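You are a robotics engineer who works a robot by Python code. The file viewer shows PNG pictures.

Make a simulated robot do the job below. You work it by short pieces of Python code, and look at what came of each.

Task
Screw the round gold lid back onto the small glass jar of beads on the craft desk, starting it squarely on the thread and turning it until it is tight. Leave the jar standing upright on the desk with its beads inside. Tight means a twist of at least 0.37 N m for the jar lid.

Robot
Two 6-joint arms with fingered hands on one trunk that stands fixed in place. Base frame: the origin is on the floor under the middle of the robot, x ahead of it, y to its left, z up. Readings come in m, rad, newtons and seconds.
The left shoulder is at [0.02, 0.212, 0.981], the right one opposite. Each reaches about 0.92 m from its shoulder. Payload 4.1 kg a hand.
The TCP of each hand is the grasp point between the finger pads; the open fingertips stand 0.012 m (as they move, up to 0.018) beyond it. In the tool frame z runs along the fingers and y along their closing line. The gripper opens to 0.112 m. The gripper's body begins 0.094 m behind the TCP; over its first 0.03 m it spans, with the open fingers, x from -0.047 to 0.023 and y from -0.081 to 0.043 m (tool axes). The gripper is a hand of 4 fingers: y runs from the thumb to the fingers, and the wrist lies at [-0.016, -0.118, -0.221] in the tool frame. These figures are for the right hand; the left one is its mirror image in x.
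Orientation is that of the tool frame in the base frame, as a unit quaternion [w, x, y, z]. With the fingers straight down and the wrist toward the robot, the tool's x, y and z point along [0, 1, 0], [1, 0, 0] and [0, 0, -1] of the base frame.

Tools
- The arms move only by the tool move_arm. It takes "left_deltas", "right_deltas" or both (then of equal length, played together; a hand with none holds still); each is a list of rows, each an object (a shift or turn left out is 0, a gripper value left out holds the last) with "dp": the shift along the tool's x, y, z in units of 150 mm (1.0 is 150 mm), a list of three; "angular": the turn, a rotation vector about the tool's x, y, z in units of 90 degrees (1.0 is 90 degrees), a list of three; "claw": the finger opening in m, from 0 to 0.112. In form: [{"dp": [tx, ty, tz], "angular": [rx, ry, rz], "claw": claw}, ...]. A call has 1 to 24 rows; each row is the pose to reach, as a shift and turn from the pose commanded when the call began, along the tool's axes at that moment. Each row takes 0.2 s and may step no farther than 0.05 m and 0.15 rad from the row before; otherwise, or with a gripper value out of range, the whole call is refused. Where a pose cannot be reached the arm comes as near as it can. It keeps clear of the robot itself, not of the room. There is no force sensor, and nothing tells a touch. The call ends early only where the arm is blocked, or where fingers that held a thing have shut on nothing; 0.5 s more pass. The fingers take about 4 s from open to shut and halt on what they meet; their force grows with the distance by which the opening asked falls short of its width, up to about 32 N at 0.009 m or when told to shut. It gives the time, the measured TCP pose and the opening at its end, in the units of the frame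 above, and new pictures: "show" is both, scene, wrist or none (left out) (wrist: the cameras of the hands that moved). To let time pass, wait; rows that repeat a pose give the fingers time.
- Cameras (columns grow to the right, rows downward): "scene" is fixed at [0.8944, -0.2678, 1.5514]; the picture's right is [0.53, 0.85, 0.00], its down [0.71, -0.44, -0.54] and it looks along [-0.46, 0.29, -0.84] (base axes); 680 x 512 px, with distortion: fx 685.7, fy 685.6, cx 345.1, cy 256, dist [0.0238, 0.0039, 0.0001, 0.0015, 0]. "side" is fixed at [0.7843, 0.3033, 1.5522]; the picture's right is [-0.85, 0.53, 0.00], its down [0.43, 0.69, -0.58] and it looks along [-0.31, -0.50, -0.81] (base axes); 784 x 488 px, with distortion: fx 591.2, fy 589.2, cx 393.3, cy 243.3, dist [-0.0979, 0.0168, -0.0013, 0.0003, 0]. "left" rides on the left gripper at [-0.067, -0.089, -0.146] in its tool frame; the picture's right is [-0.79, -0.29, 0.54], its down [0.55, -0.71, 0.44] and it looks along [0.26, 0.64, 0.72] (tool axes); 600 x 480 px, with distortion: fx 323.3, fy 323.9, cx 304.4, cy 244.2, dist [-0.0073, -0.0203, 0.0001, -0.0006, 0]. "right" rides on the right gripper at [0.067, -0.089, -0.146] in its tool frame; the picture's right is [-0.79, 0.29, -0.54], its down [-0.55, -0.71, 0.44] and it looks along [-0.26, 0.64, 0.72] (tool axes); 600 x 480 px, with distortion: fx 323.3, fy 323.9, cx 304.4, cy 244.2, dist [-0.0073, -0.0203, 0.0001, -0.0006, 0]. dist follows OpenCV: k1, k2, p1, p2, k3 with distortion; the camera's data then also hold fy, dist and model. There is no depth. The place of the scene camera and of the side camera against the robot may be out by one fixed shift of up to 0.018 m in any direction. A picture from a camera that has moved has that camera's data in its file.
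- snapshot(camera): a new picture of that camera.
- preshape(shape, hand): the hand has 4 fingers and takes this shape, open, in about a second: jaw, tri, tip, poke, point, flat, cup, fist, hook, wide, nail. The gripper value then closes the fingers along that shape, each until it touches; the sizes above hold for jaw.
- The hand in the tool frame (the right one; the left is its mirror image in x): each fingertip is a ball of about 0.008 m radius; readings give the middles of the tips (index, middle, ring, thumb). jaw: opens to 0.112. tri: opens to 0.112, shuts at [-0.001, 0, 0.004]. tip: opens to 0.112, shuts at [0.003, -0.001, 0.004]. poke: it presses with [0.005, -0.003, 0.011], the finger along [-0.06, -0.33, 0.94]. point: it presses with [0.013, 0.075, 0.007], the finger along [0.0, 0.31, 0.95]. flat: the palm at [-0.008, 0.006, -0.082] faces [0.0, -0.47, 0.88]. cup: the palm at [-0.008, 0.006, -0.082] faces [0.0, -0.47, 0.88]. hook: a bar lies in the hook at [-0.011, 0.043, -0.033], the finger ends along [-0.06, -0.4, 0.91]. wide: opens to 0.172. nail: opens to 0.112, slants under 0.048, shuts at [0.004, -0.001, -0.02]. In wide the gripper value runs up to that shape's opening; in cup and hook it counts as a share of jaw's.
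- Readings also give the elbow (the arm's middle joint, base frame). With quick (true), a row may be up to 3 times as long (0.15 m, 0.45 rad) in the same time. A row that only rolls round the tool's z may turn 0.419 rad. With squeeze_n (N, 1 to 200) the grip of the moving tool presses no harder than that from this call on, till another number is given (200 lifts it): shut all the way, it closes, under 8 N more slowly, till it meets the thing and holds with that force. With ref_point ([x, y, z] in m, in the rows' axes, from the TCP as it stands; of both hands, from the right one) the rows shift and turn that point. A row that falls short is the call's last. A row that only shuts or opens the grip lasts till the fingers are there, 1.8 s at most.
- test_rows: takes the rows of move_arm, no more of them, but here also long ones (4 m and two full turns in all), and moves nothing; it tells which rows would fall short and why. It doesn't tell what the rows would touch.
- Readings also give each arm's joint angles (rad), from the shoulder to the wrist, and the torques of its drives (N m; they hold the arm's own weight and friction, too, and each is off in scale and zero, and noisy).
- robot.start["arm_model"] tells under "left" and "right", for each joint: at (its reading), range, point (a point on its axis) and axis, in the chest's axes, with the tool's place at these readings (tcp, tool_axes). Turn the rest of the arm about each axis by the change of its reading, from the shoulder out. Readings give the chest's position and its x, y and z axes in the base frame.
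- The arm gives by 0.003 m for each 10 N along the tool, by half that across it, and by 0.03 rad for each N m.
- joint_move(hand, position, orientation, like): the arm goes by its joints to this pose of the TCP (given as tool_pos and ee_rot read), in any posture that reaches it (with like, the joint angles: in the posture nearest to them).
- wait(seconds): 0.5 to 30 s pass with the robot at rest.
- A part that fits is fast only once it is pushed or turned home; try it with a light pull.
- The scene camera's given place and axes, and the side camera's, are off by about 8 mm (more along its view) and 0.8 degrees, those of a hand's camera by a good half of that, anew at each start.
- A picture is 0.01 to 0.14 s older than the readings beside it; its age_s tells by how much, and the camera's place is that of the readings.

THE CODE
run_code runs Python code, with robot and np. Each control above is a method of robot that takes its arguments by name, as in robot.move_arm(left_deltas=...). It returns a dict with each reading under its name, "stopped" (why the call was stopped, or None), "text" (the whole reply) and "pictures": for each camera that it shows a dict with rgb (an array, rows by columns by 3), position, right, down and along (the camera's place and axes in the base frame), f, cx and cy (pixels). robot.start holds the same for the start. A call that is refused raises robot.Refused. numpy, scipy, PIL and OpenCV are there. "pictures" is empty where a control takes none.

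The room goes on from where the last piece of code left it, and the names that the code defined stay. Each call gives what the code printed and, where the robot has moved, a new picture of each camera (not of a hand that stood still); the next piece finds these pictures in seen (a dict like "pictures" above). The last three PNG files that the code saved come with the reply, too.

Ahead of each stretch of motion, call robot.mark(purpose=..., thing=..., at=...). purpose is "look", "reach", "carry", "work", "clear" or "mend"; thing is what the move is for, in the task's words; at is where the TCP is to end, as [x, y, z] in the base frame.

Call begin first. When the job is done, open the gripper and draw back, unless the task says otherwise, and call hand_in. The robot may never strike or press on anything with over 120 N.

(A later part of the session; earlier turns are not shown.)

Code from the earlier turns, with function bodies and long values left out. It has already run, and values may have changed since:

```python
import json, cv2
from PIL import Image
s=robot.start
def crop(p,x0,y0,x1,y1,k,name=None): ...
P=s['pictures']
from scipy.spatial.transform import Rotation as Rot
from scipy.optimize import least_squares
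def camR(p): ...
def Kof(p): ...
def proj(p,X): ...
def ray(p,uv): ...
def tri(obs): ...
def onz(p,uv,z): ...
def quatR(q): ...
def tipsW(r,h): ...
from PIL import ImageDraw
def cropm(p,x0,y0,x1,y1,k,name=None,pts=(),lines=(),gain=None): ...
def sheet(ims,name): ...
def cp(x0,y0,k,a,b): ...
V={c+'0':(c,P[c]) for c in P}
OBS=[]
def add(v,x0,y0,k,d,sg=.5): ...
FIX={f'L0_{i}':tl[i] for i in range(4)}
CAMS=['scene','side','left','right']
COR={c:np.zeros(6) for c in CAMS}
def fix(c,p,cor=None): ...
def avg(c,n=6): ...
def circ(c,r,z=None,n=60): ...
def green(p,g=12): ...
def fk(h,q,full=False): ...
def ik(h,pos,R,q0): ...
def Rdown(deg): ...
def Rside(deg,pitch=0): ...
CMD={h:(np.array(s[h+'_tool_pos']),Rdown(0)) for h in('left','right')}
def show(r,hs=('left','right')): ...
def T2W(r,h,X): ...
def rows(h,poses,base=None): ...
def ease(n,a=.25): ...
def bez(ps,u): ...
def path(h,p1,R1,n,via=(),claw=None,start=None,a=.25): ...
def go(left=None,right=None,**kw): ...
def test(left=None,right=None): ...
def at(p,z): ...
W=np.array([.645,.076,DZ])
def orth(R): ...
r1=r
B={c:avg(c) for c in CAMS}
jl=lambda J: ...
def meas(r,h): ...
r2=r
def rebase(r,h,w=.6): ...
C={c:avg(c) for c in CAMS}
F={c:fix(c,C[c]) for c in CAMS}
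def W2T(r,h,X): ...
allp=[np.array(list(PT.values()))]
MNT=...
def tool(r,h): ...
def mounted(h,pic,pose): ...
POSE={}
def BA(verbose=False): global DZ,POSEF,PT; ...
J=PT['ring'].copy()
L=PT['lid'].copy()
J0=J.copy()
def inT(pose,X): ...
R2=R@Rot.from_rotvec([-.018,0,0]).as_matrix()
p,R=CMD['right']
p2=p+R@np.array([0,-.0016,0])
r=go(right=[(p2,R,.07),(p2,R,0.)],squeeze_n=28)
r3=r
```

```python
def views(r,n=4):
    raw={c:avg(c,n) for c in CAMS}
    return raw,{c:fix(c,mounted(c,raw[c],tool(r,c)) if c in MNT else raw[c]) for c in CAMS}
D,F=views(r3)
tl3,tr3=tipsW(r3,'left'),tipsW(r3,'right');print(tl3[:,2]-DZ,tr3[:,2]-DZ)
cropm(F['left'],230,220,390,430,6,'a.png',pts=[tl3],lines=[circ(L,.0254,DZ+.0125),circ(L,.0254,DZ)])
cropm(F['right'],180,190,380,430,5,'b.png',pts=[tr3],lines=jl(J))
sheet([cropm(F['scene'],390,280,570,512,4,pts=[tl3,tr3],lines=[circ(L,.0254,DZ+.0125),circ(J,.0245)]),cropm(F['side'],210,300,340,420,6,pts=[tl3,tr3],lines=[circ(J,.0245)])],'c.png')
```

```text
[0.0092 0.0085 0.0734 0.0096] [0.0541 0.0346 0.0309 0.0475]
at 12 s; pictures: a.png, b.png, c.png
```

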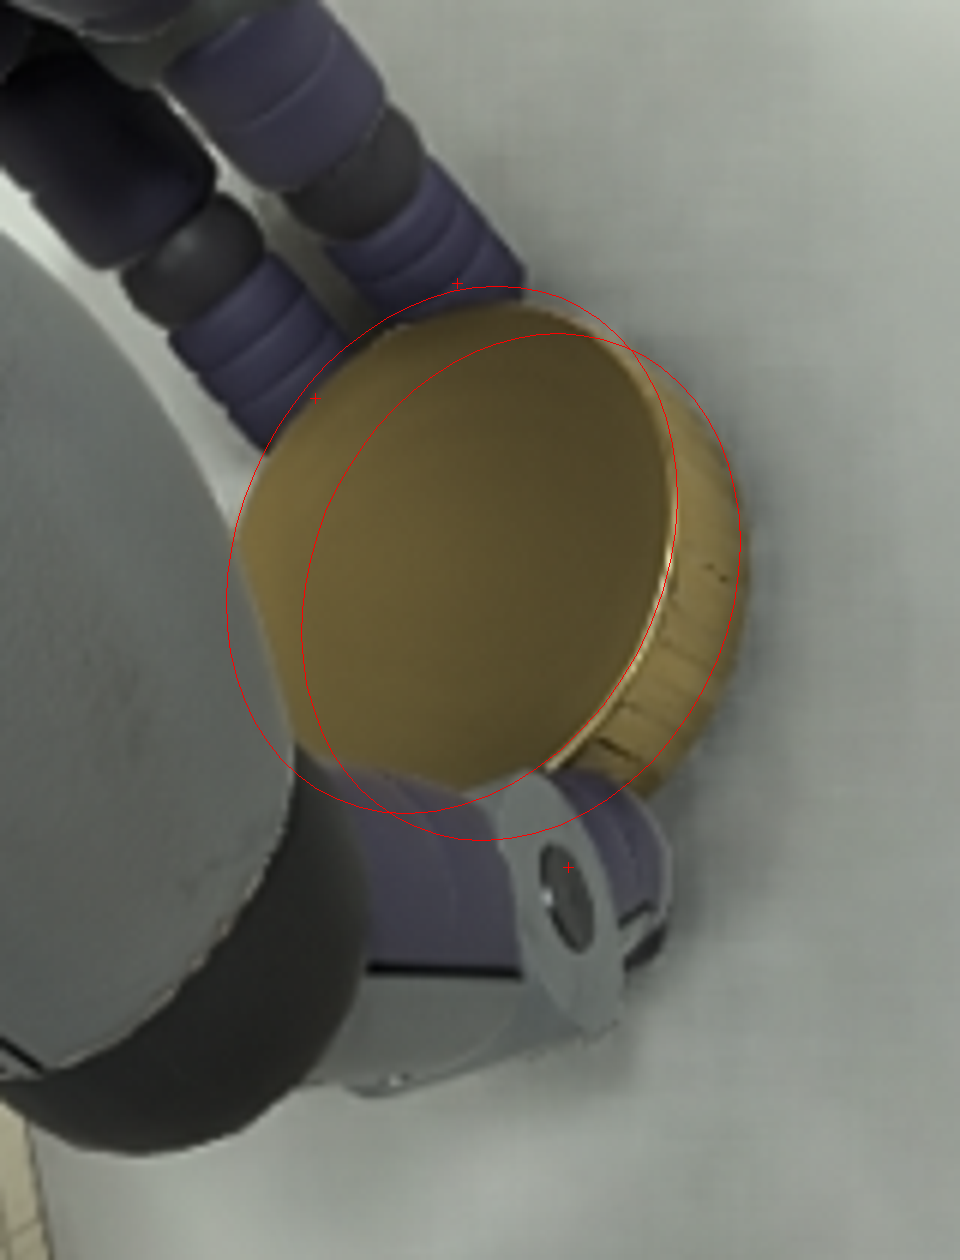

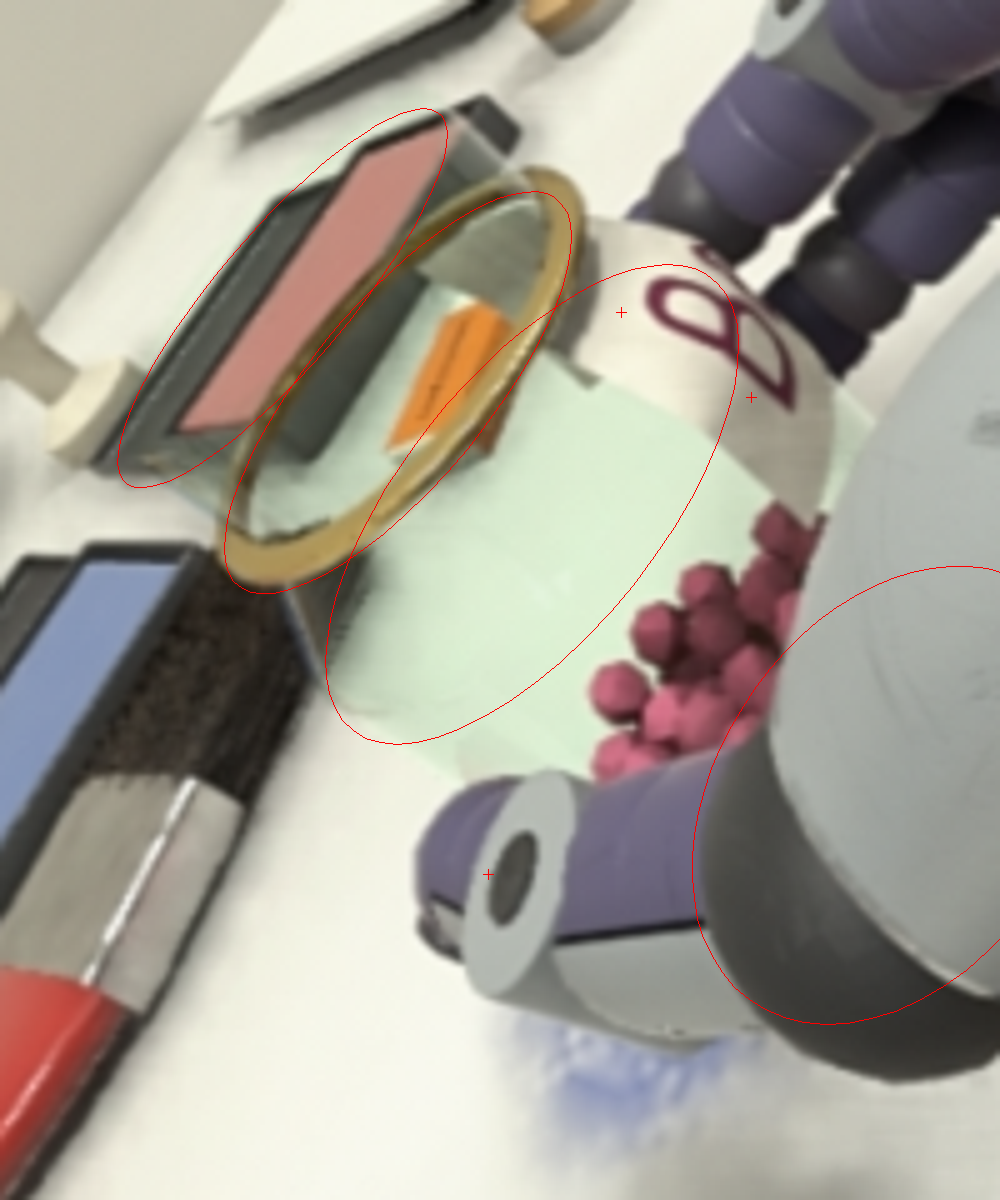

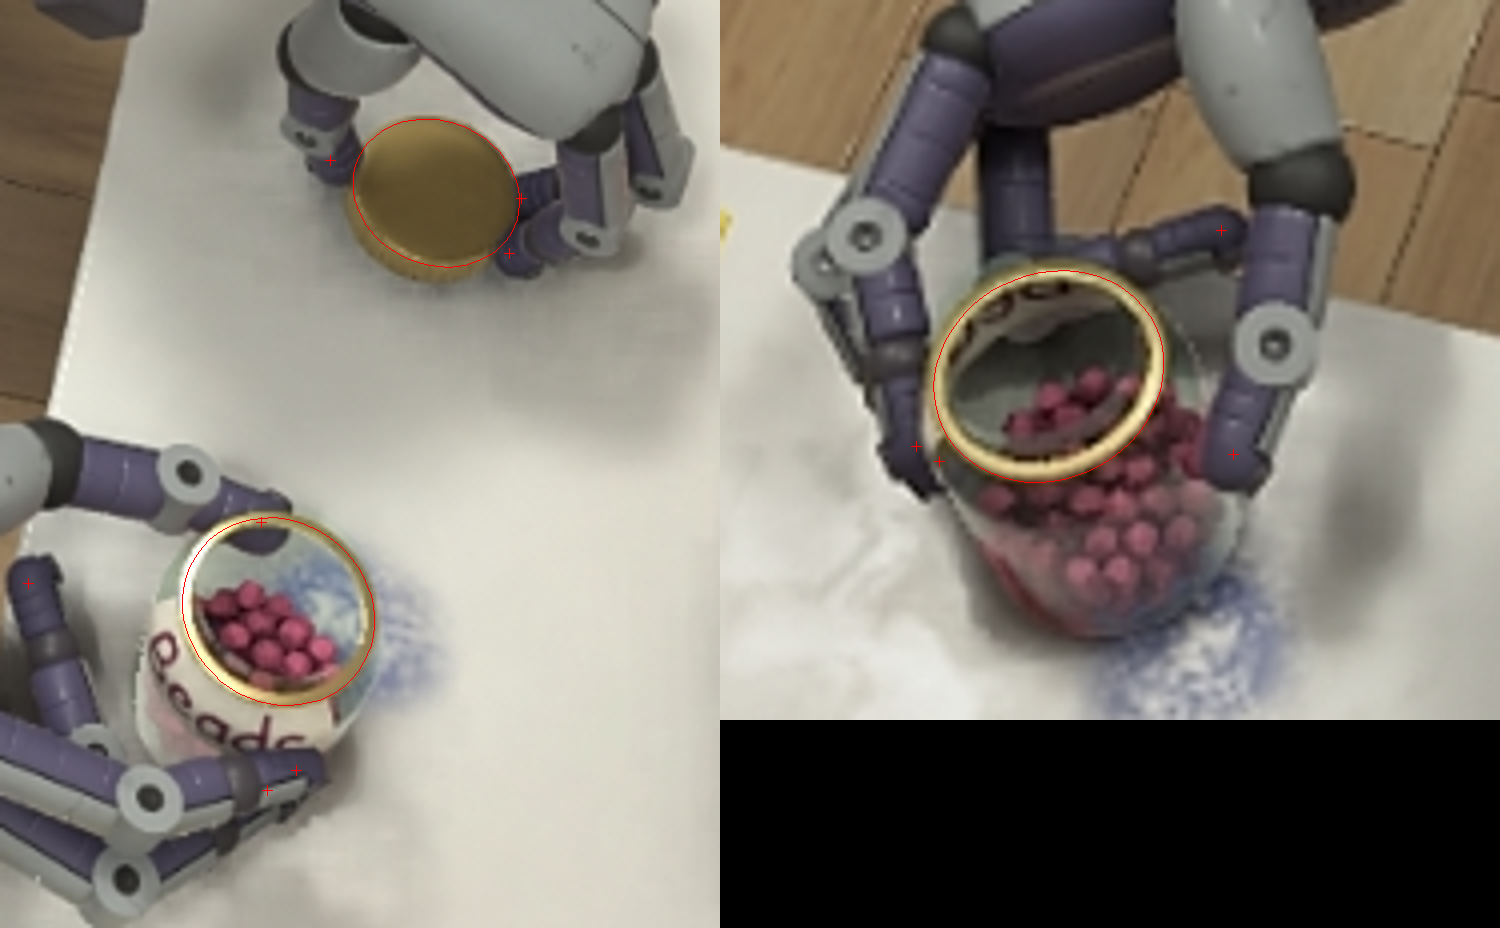

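```python
def Rz(d): return Rot.from_rotvec([0,0,np.radians(d)]).as_matrix()
rebase(r3,'left',.3)
pl,Rl=CMD['left'];pr,Rr=CMD['right'];HOME_R=(pr.copy(),Rr.copy())
Rlev=Rz(-35)@Rl     # left orientation at yaw 0 with the lid level
tgt=at(W,.0125+.116)
n=13
Lp=path('left',tgt,Rz(72)@Rlev,9,via=[pl+[0,0,.10]]);Lp+= [Lp[-1]]*(n-9)
sh=at(W,0)-at(J0,0)
Rp=[(pr+sh*u+[0,0,.010*min(1,np.sin(np.pi*(i+1)/n)*1.8)],Rr,None) for i,u in enumerate(np.r_[0,ease(n-2,.35),1])]
for a,b in zip(Lp,Rp): print(a[0],b[0],np.linalg.norm((a[0]-b[0])[:2]).round(3))
test(Lp,Rp)
robot.mark(purpose='carry',thing='gold lid (left hand) over the glass jar of beads (right hand)',at=tgt.tolist())
r=go(Lp,Rp);show(r);r4=r
```

```text
[0.6733 0.0943 0.8003] [ 0.7655 -0.0485  0.8312] 0.17
[0.6728 0.094  0.8187] [ 0.7633 -0.0463  0.8353] 0.167
[0.6711 0.0929 0.8428] [ 0.7567 -0.0396  0.8369] 0.158
[0.6682 0.091  0.8636] [ 0.7456 -0.0283  0.8369] 0.142
[0.664  0.0883 0.8807] [ 0.7303 -0.0127  0.8369] 0.121
[0.6585 0.0848 0.8941] [0.7133 0.0046 0.8369] 0.097
[0.652  0.0805 0.9036] [0.6964 0.0218 0.8369] 0.074
[0.6468 0.0772 0.908 ] [0.6794 0.0391 0.8369] 0.05
[0.645  0.076  0.9091] [0.664  0.0548 0.8369] 0.029
[0.645  0.076  0.9091] [0.653  0.066  0.8369] 0.013
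[0.645  0.076  0.9091] [0.6464 0.0727 0.8353] 0.004
[0.645  0.076  0.9091] [0.6442 0.0749 0.8312] 0.001
[0.645  0.076  0.9091] [0.6442 0.0749 0.8269] 0.001
every row is in reach
left fingertips at the last pose, as now bent (base frame): [[0.662, 0.101, 0.906], [0.642, 0.106, 0.906], [0.61, 0.06, 0.971], [0.635, 0.047, 0.906]]
right fingertips at the last pose, as now bent (base frame): [[0.675, 0.062, 0.834], [0.673, 0.059, 0.815], [0.592, 0.037, 0.811], [0.616, 0.097, 0.827]]
t 14.5 stopped None
left pos [0.6453, 0.0764, 0.9083] err [ 0.0003  0.0004 -0.0008] rot err [ 0.0012 -0.0039  0.0019] w 0.0428
   tips [[-0.0096, 0.0299, 0.0036], [0.0104, 0.0284, 0.0045], [0.0281, -0.0242, -0.0609], [-0.0008, -0.0297, 0.0025]]
   q [-0.515, 1.136, 0.0, 0.977, -0.942, 1.503, 2.049] tau [-6.73, -21.5, -0.94, -7.13, -1.48, 0.55, -0.05]
right pos [0.6432, 0.0749, 0.8263] err [-0.001  -0.     -0.0006] rot err [ 0.0019 -0.0014 -0.0021] w 0.0477
   tips [[0.0084, 0.0323, 0.0047], [-0.0111, 0.0332, 0.0039], [-0.0281, -0.0237, -0.0628], [-0.0005, -0.0354, 0.0026]]
   q [-0.415, 1.194, 0.0, 1.84, 0.143, -1.19, 1.091] tau [-6.47, -20.74, -0.19, -4.26, -0.65, -1.58, -0.04]
at 15 s; pictures: scene, right, left, side
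```

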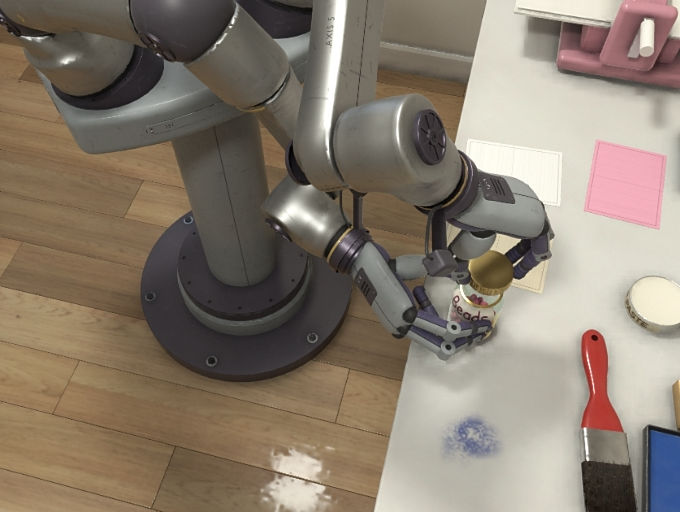

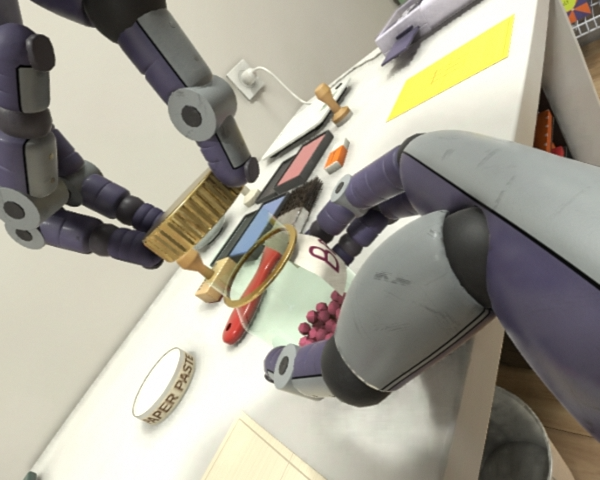

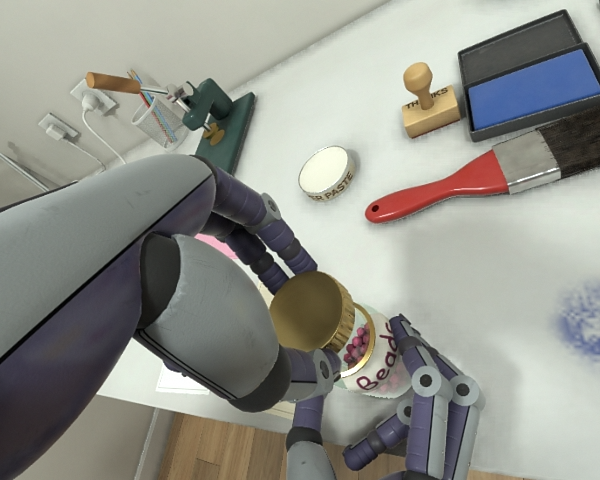

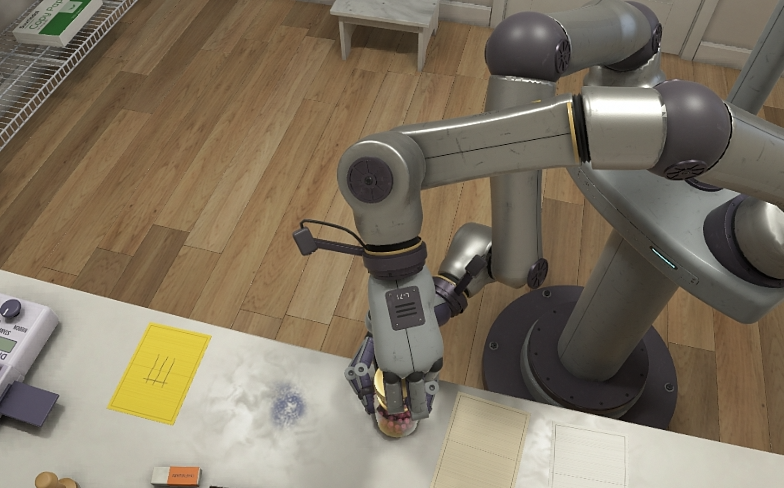

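```python
E,F=views(r4,6)
def virt(p,X,mmpx=.1,size=(900,900),level=False):
    o=np.array(p['position']);d=np.array(X)-o;dist=np.linalg.norm(d);z=d/dist
    x=np.cross(z,[0,0,1]);x/=np.linalg.norm(x);y=np.cross(z,x);f=dist/(mmpx/1000)
    q=dict(position=o,right=x,down=y,along=z,f=f,fy=f,cx=size[0]/2,cy=size[1]/2,dist=np.zeros(5))
    u,v=np.meshgrid(np.arange(size[0]),np.arange(size[1]))
    Xs=o+z+((u.ravel()-q['cx'])/f)[:,None]*x+((v.ravel()-q['cy'])/f)[:,None]*y
    uv=proj(p,Xs).reshape(size[1],size[0],2).astype(np.float32)
    q['f32']=cv2.remap(p.get('f32',p['rgb']).astype(np.float32),uv[...,0],uv[...,1],cv2.INTER_CUBIC);q['rgb']=q['f32'].clip(0,255).astype(np.uint8);return q
def full(q,name=None,**k): return cropm(q,0,0,q['rgb'].shape[1],q['rgb'].shape[0],1,name,**k)
VV={c:virt(F[c],at(W,.1)) for c in CAMS}
ls=[circ(W,.0245,DZ+.0806),circ(W,.0228,DZ+.0955),circ(W,.0254,DZ+.1152),circ(W,.0254,DZ+.1277)]
full(VV['right'],'a.png',lines=ls);full(VV['left'],'b.png',lines=ls);sheet([full(VV['scene'],lines=ls),full(VV['side'],lines=ls)],'c.png')
```

```text
at 15 s; pictures: a.png, b.png, c.png
```

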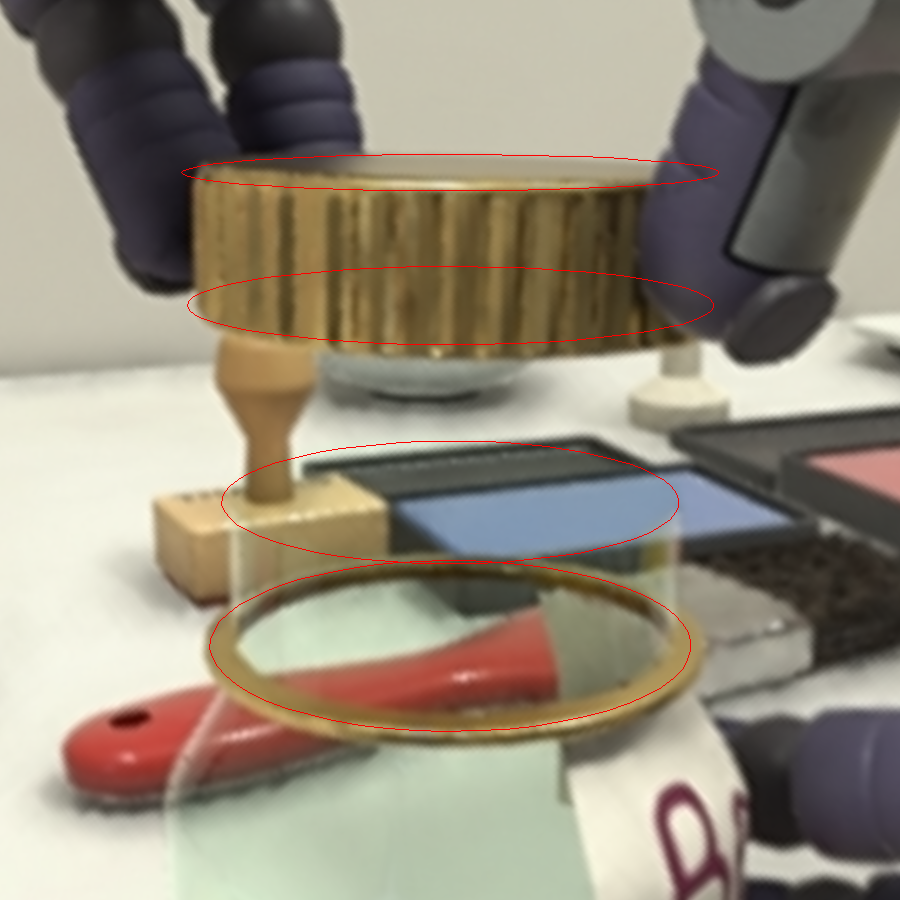

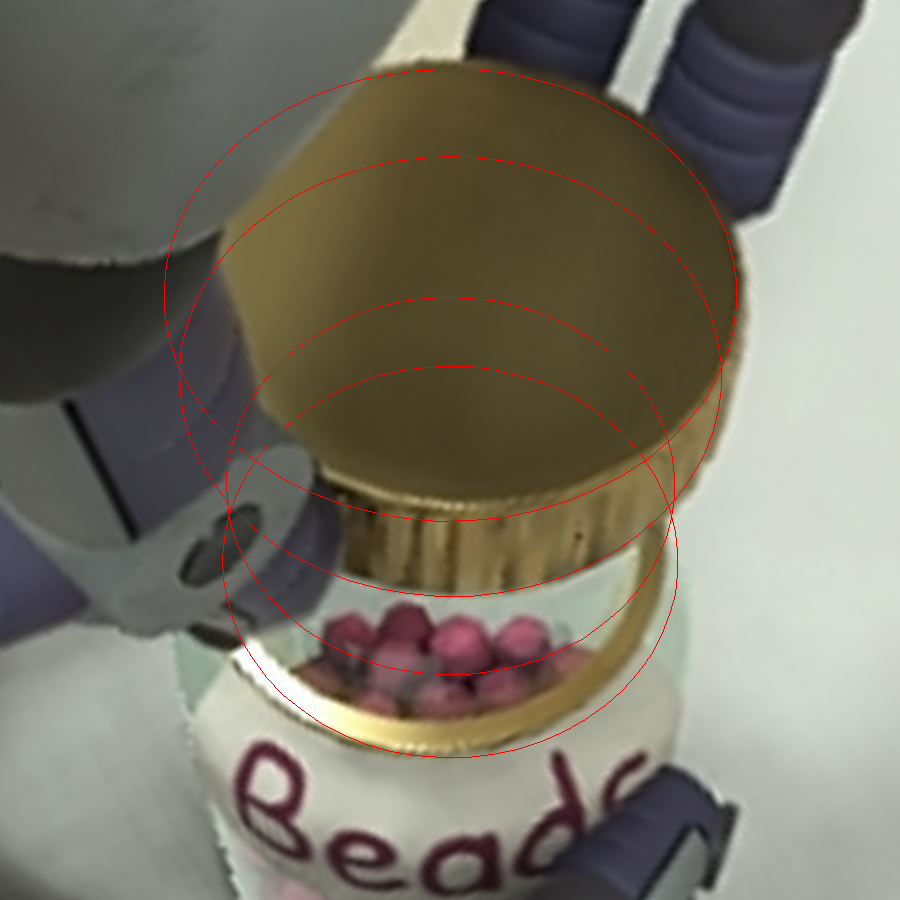

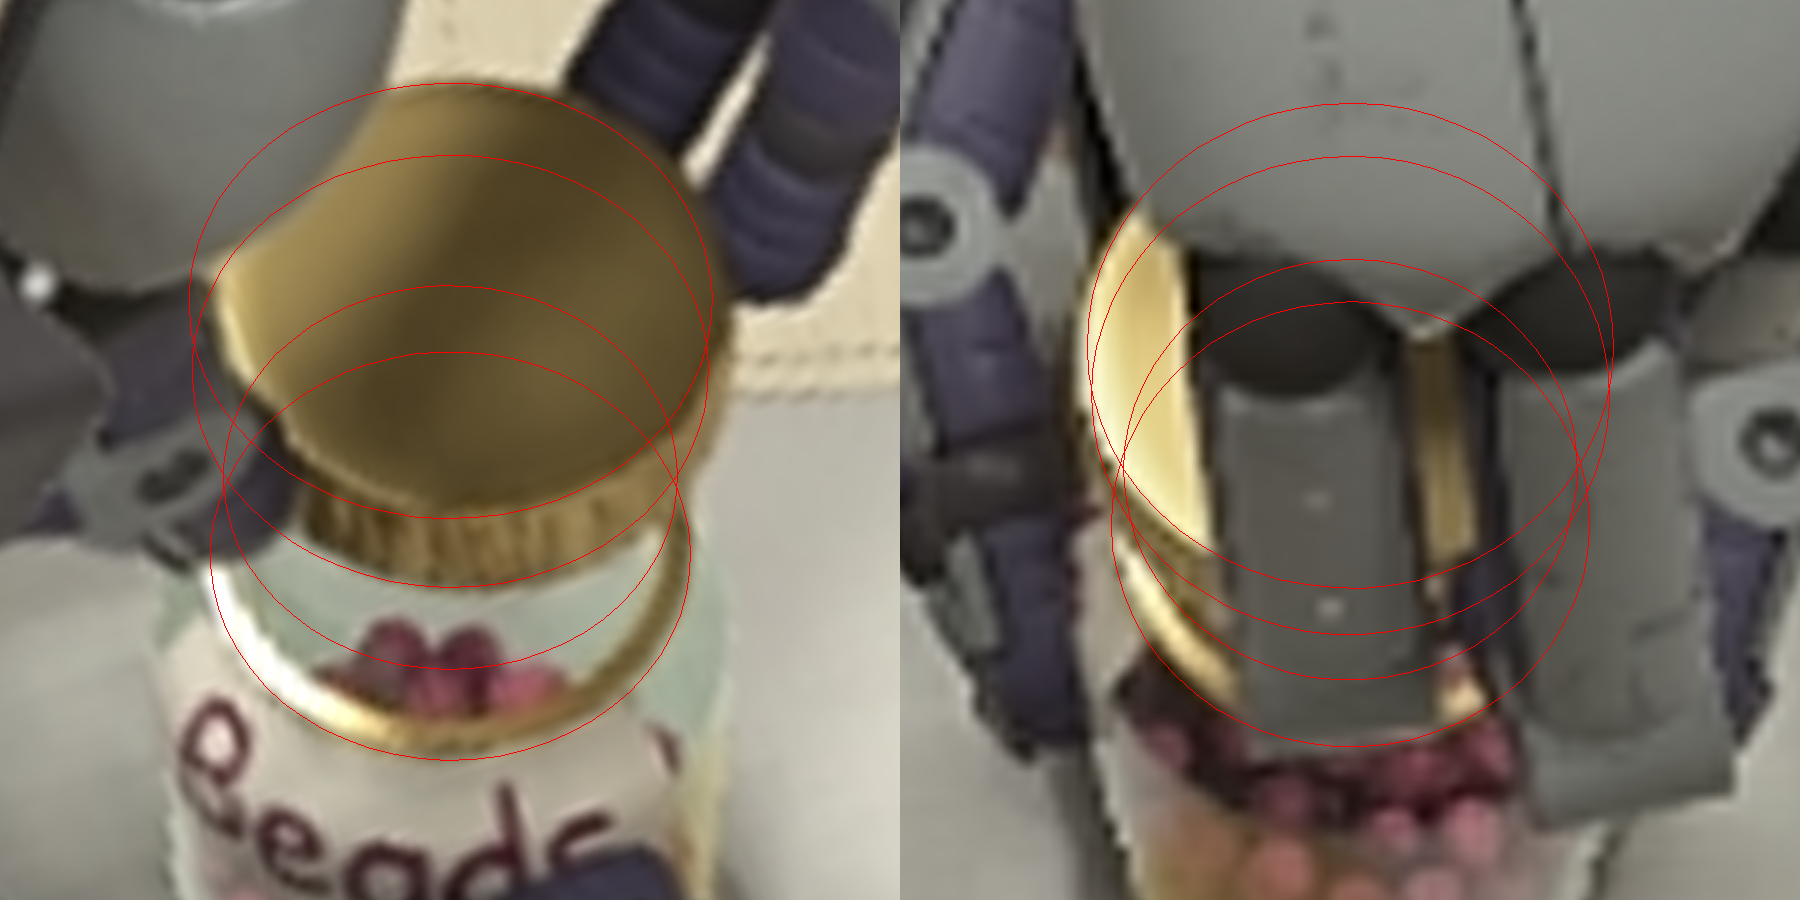

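```python
def circ3(c,tilt,r,dz=0,n=240):
    R=Rot.from_rotvec([tilt[0],tilt[1],0]).as_matrix();t=np.linspace(0,2*np.pi,n)
    return c+np.c_[r*np.cos(t),r*np.sin(t),np.full(n,dz)]@R.T
def sdist(q,X,pts):
    uv=proj(q,X).astype(np.float64);out=[]
    a=uv[:-1];b=uv[1:];d=b-a;cen=uv.mean(0)
    for p in np.array(pts,float):
        t=np.clip(((p-a)*d).sum(1)/(d*d).sum(1),0,1);nr=a+d*t[:,None];i=np.argmin(((nr-p)**2).sum(1))
        nn=np.array([d[i,1],-d[i,0]]);nn/=np.linalg.norm(nn);nn*=np.sign(nn@(nr[i]-cen));out.append(nn@(p-nr[i]))
    return np.array(out)
def grid(q,name):
    im=Image.fromarray(q['rgb']).resize((1350,1350),Image.BICUBIC);d=ImageDraw.Draw(im)
    for x in range(100,900,50):
        d.text((x*1.5,2),str(x),fill=(255,0,0));d.text((2,x*1.5),str(x),fill=(255,0,0))
        for y in range(50,900,50): d.ellipse([x*1.5-1,y*1.5-1,x*1.5+1,y*1.5+1],fill=(0,255,255))
    im.save(name)
grid(VV['right'],'a.png');grid(VV['left'],'b.png');grid(VV['scene'],'c.png')
for c in VV: print(c,VV[c]['right'],VV[c]['along'])
```

```text
scene [ 0.8089  0.5879 -0.    ] [-0.3162  0.4351 -0.843 ]
side [-0.8517  0.524   0.    ] [-0.197  -0.3203 -0.9266]
left [ 0.9457  0.325  -0.    ] [-0.18    0.5238 -0.8326]
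right [ 0.3774 -0.926   0.    ] [ 0.8993  0.3665 -0.2386]
at 15 s; pictures: a.png, b.png, c.png
```

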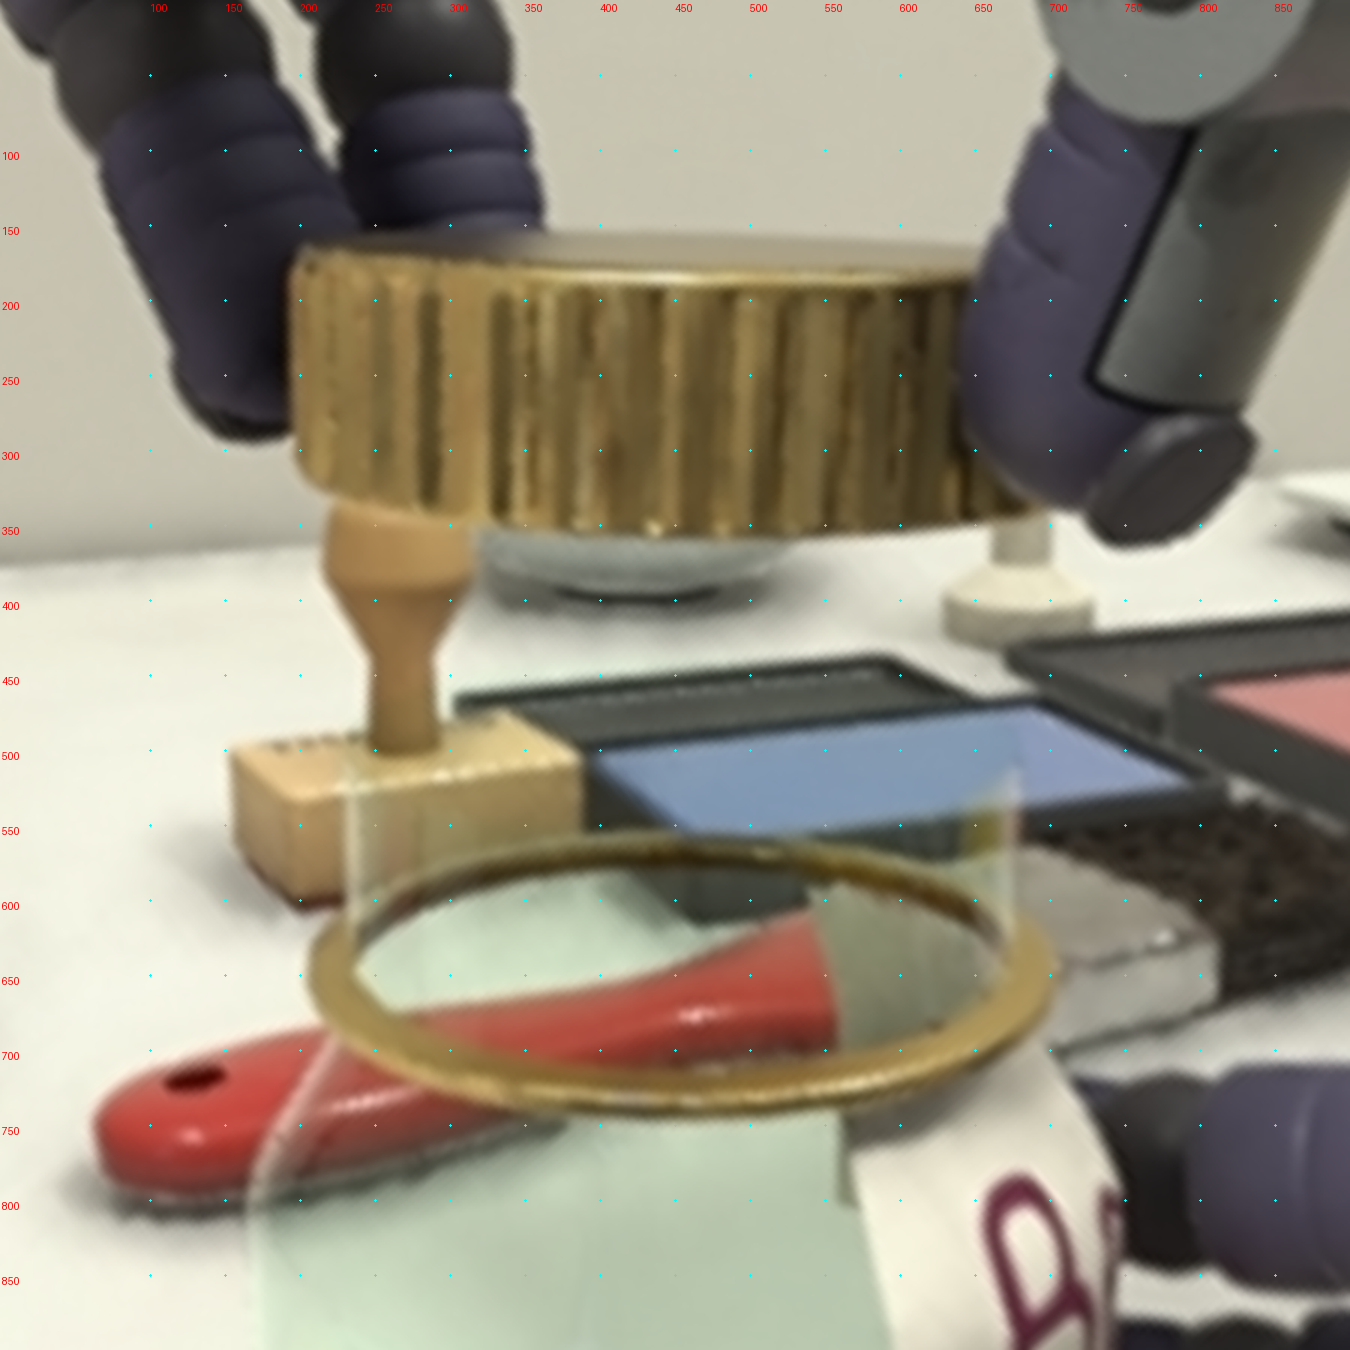

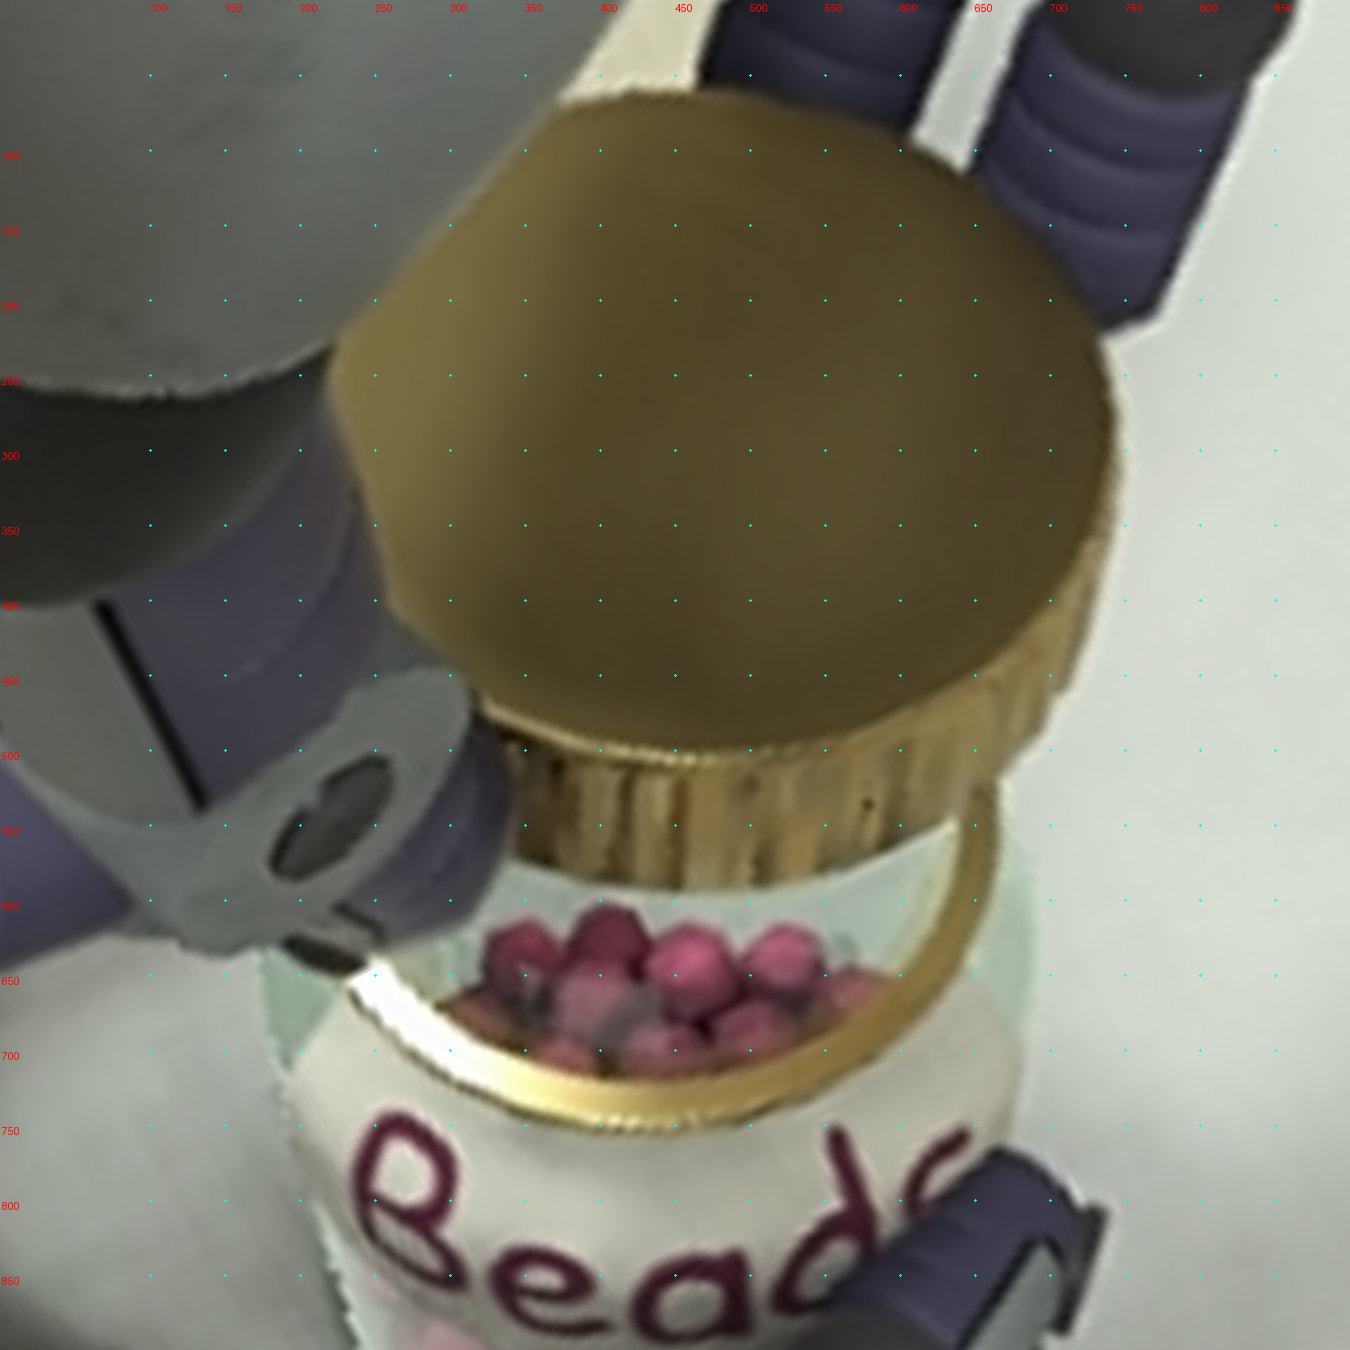

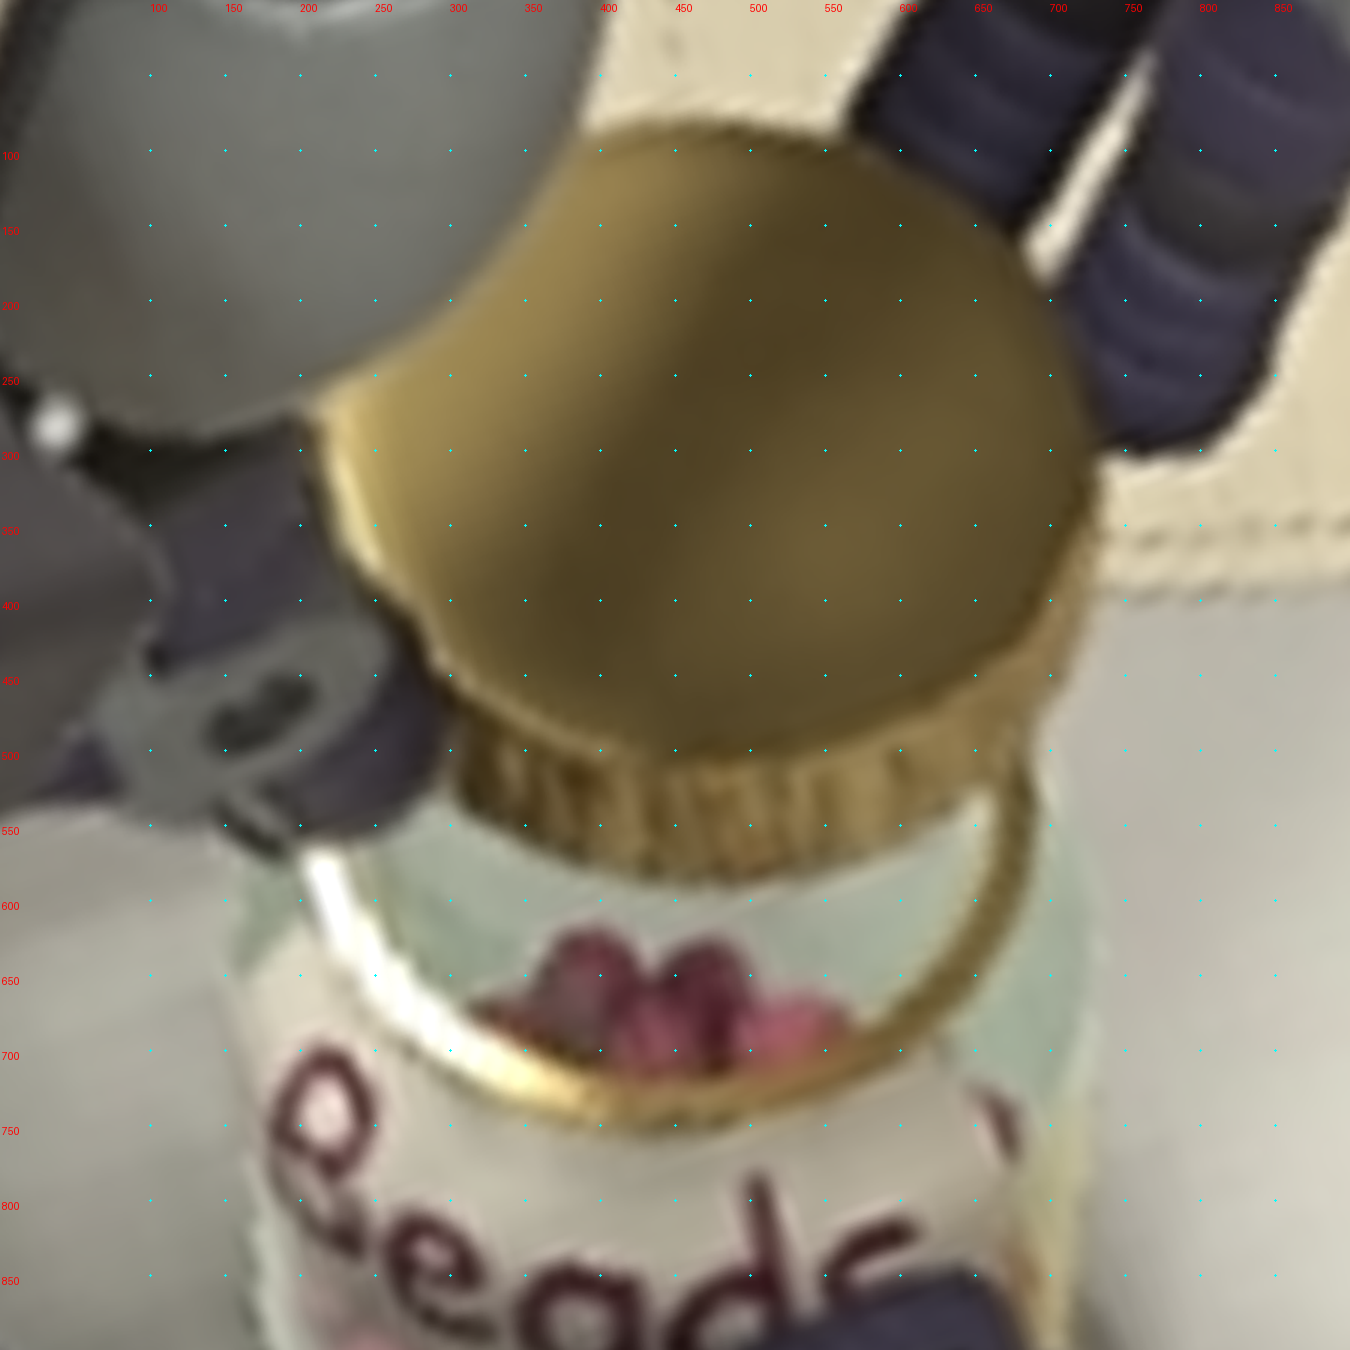

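```python
ED=dict(
 right=dict(bot=[(292,462),(330,492),(400,509),(480,523),(560,532),(660,538),(760,539),(860,536),(960,528),(1030,516)],
            top=[(289,268),(400,279),(520,287),(680,292),(820,291),(940,286)],
            ro=[(307,975),(1060,968),(680,835),(680,1120),(540,1112),(830,1108),(400,1069),(980,1056),(430,872),(900,865)],
            ri=[(356,972),(1010,968),(680,869),(680,1074),(520,884),(860,1047),(900,898)]),
 left=dict(bot=[(520,862),(600,883),(700,891),(800,881),(880,854),(950,820),(1030,748),(1072,680)],
           top=[(600,94),(700,91),(800,103),(920,143),(1000,202),(1070,285),(1110,372),(1122,460),(560,750),(700,770),(850,745)],
           ro=[(1001,840),(992,910),(955,985),(880,1062),(780,1115),(650,1136),(520,1118),(420,1068),(350,995)],
           ri=[(955,840),(942,915),(895,980),(830,1034),(740,1072),(650,1083),(540,1068),(450,1018)]),
 scene=dict(bot=[(460,805),(540,852),(630,880),(720,887),(820,872),(900,842),(970,800),(1060,690)],
            top=[(620,126),(710,120),(820,133),(930,178),(1035,272),(1092,400),(1103,480),(306,440),(700,775),(880,740)],
            ro=[(1035,820),(1022,920),(970,1010),(880,1085),(780,1123),(660,1137),(540,1118),(420,1060),(335,965),(297,870)],
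            ri=[(992,820),(976,915),(915,995),(800,1064),(670,1085),(540,1062),(420,995),(350,885)]))
def fitres(x,ret=False):
    cl,tl_,rl,hl,cj,tj,rj,tb=x[0:3],x[3:5],x[5],x[6],x[7:10],x[10:12],x[12],x[13];r=[]
    for i,(c,e) in enumerate(ED.items()):
        q=VV[c];o=x[14+2*i:16+2*i]*1e4;g=lambda k:np.array(e[k])/1.5+o
        sc=q['f']/np.linalg.norm(cj-q['position'])
        r+=list(sdist(q,circ3(cl,tl_,rl),g('bot'))/2.5)+list(sdist(q,circ3(cl,tl_,rl,hl),g('top'))/3.5)
        r+=list((sdist(q,circ3(cj,tj,rj),g('ro'))-tb*sc)/2.5)+list((sdist(q,circ3(cj,tj,rj),g('ri'))+tb*sc)/2.5)
    return np.r_[r,x[14:]/.001]
x0=np.r_[at(W,.115),0,0,.0254,.014,at(W,.0806),0,0,.0235,.0016,np.zeros(6)]
so=least_squares(fitres,x0,x_scale=.001,diff_step=None);x=so.x;sd=np.sqrt(np.diag(np.linalg.inv(so.jac.T@so.jac)))
print(so.cost,len(so.fun));print('lid bottom',x[:3],x[2]-DZ,'tilt',x[3:5],sd[3:5],'r,h',x[5:7]);print('ring',x[7:10],x[9]-DZ,'tilt',x[10:12],sd[10:12],x[12:14],'offs',x[14:]);print('lid-ring',x[:3]-x[7:10])
print('lid bottom in tool',inT(tool(r4,'left'),x[:3]),inT(CMD['left'],x[:3]))
FIT=x.copy()
```

```text
45.39250451418204 111
lid bottom [0.6466 0.0773 0.8944] 0.11374753384235825 tilt [0.0174 0.0098] [0.0048 0.0087] r,h [0.0253 0.0136]
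ring [0.6441 0.0762 0.8612] 0.08061697046011973 tilt [-0.014   0.0097] [0.0061 0.0057] [0.0238 0.0017] offs [-0.001  -0.0002  0.001   0.0005 -0.      0.0005]
lid-ring [0.0025 0.0011 0.0331]
lid bottom in tool [-0.0009  0.0006  0.014 ] [-0.0012  0.0015  0.0148]
at 15 s; pictures: none, as the robot has not moved
```

```python
LB=inT(CMD['left'],FIT[:3])      # lid bottom centre in commanded tool frame
AX=FIT[7:10].copy()
Rl=Rot.from_rotvec([-.022,-.005,0]).as_matrix()@CMD['left'][1];Rlev=Rz(-72)@Rl
def lidpose(yaw,zb,claw=None):
    R=Rz(yaw)@Rlev;return (at(AX,zb)-R@LB,R,claw)
p1,R1,_=lidpose(72,.0975)
robot.mark(purpose='carry',thing='gold lid onto the thread of the jar',at=lidpose(72,.088)[0].tolist())
r=go(left=path('left',p1,R1,4,via=[p1+[0,0,.008]]));show(r);r5=r
def side_view(r,n=3,cams=('right','left','scene')):
    out={}
    for c in cams:
        raw=avg(c,n);out[c]=virt(fix(c,mounted(c,raw,tool(r,c)) if c in MNT else raw),at(AX,.088),.125,(640,640))
    return out
S5=side_view(r5)
def ls(zb): return [circ(AX,.0255,DZ+.0806),circ(AX,.0253,DZ+zb),circ(AX,.0253,DZ+zb+.0136)]
sheet([full(S5[c],lines=ls(.0975)) for c in S5],'a.png')
```

```text
t 15.6 stopped None
left pos [0.6412, 0.0757, 0.8932] err [-0.0012  0.0005  0.0003] rot err [ 0.0002 -0.0034  0.0039] w 0.0428
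   tips [[-0.0096, 0.0299, 0.0036], [0.0104, 0.0284, 0.0045], [0.0281, -0.0242, -0.0609], [-0.0008, -0.0297, 0.0025]]
   q [-0.508, 1.108, 0.0, 1.077, -0.935, 1.435, 2.108] tau [-6.88, -21.05, -0.88, -6.95, -1.33, 0.52, -0.04]
right pos [0.6432, 0.0748, 0.8262] err [-0.001  -0.0001 -0.0007] rot err [ 0.0012 -0.0001 -0.0015] w 0.0477
   tips [[0.0084, 0.0323, 0.0047], [-0.0111, 0.0332, 0.0039], [-0.0281, -0.0237, -0.0628], [-0.0005, -0.0354, 0.0026]]
   q [-0.415, 1.194, 0.0, 1.84, 0.143, -1.189, 1.091] tau [-6.53, -20.48, -0.2, -4.33, -0.63, -1.67, -0.08]
at 16 s; pictures: scene, left, side, a.png
```

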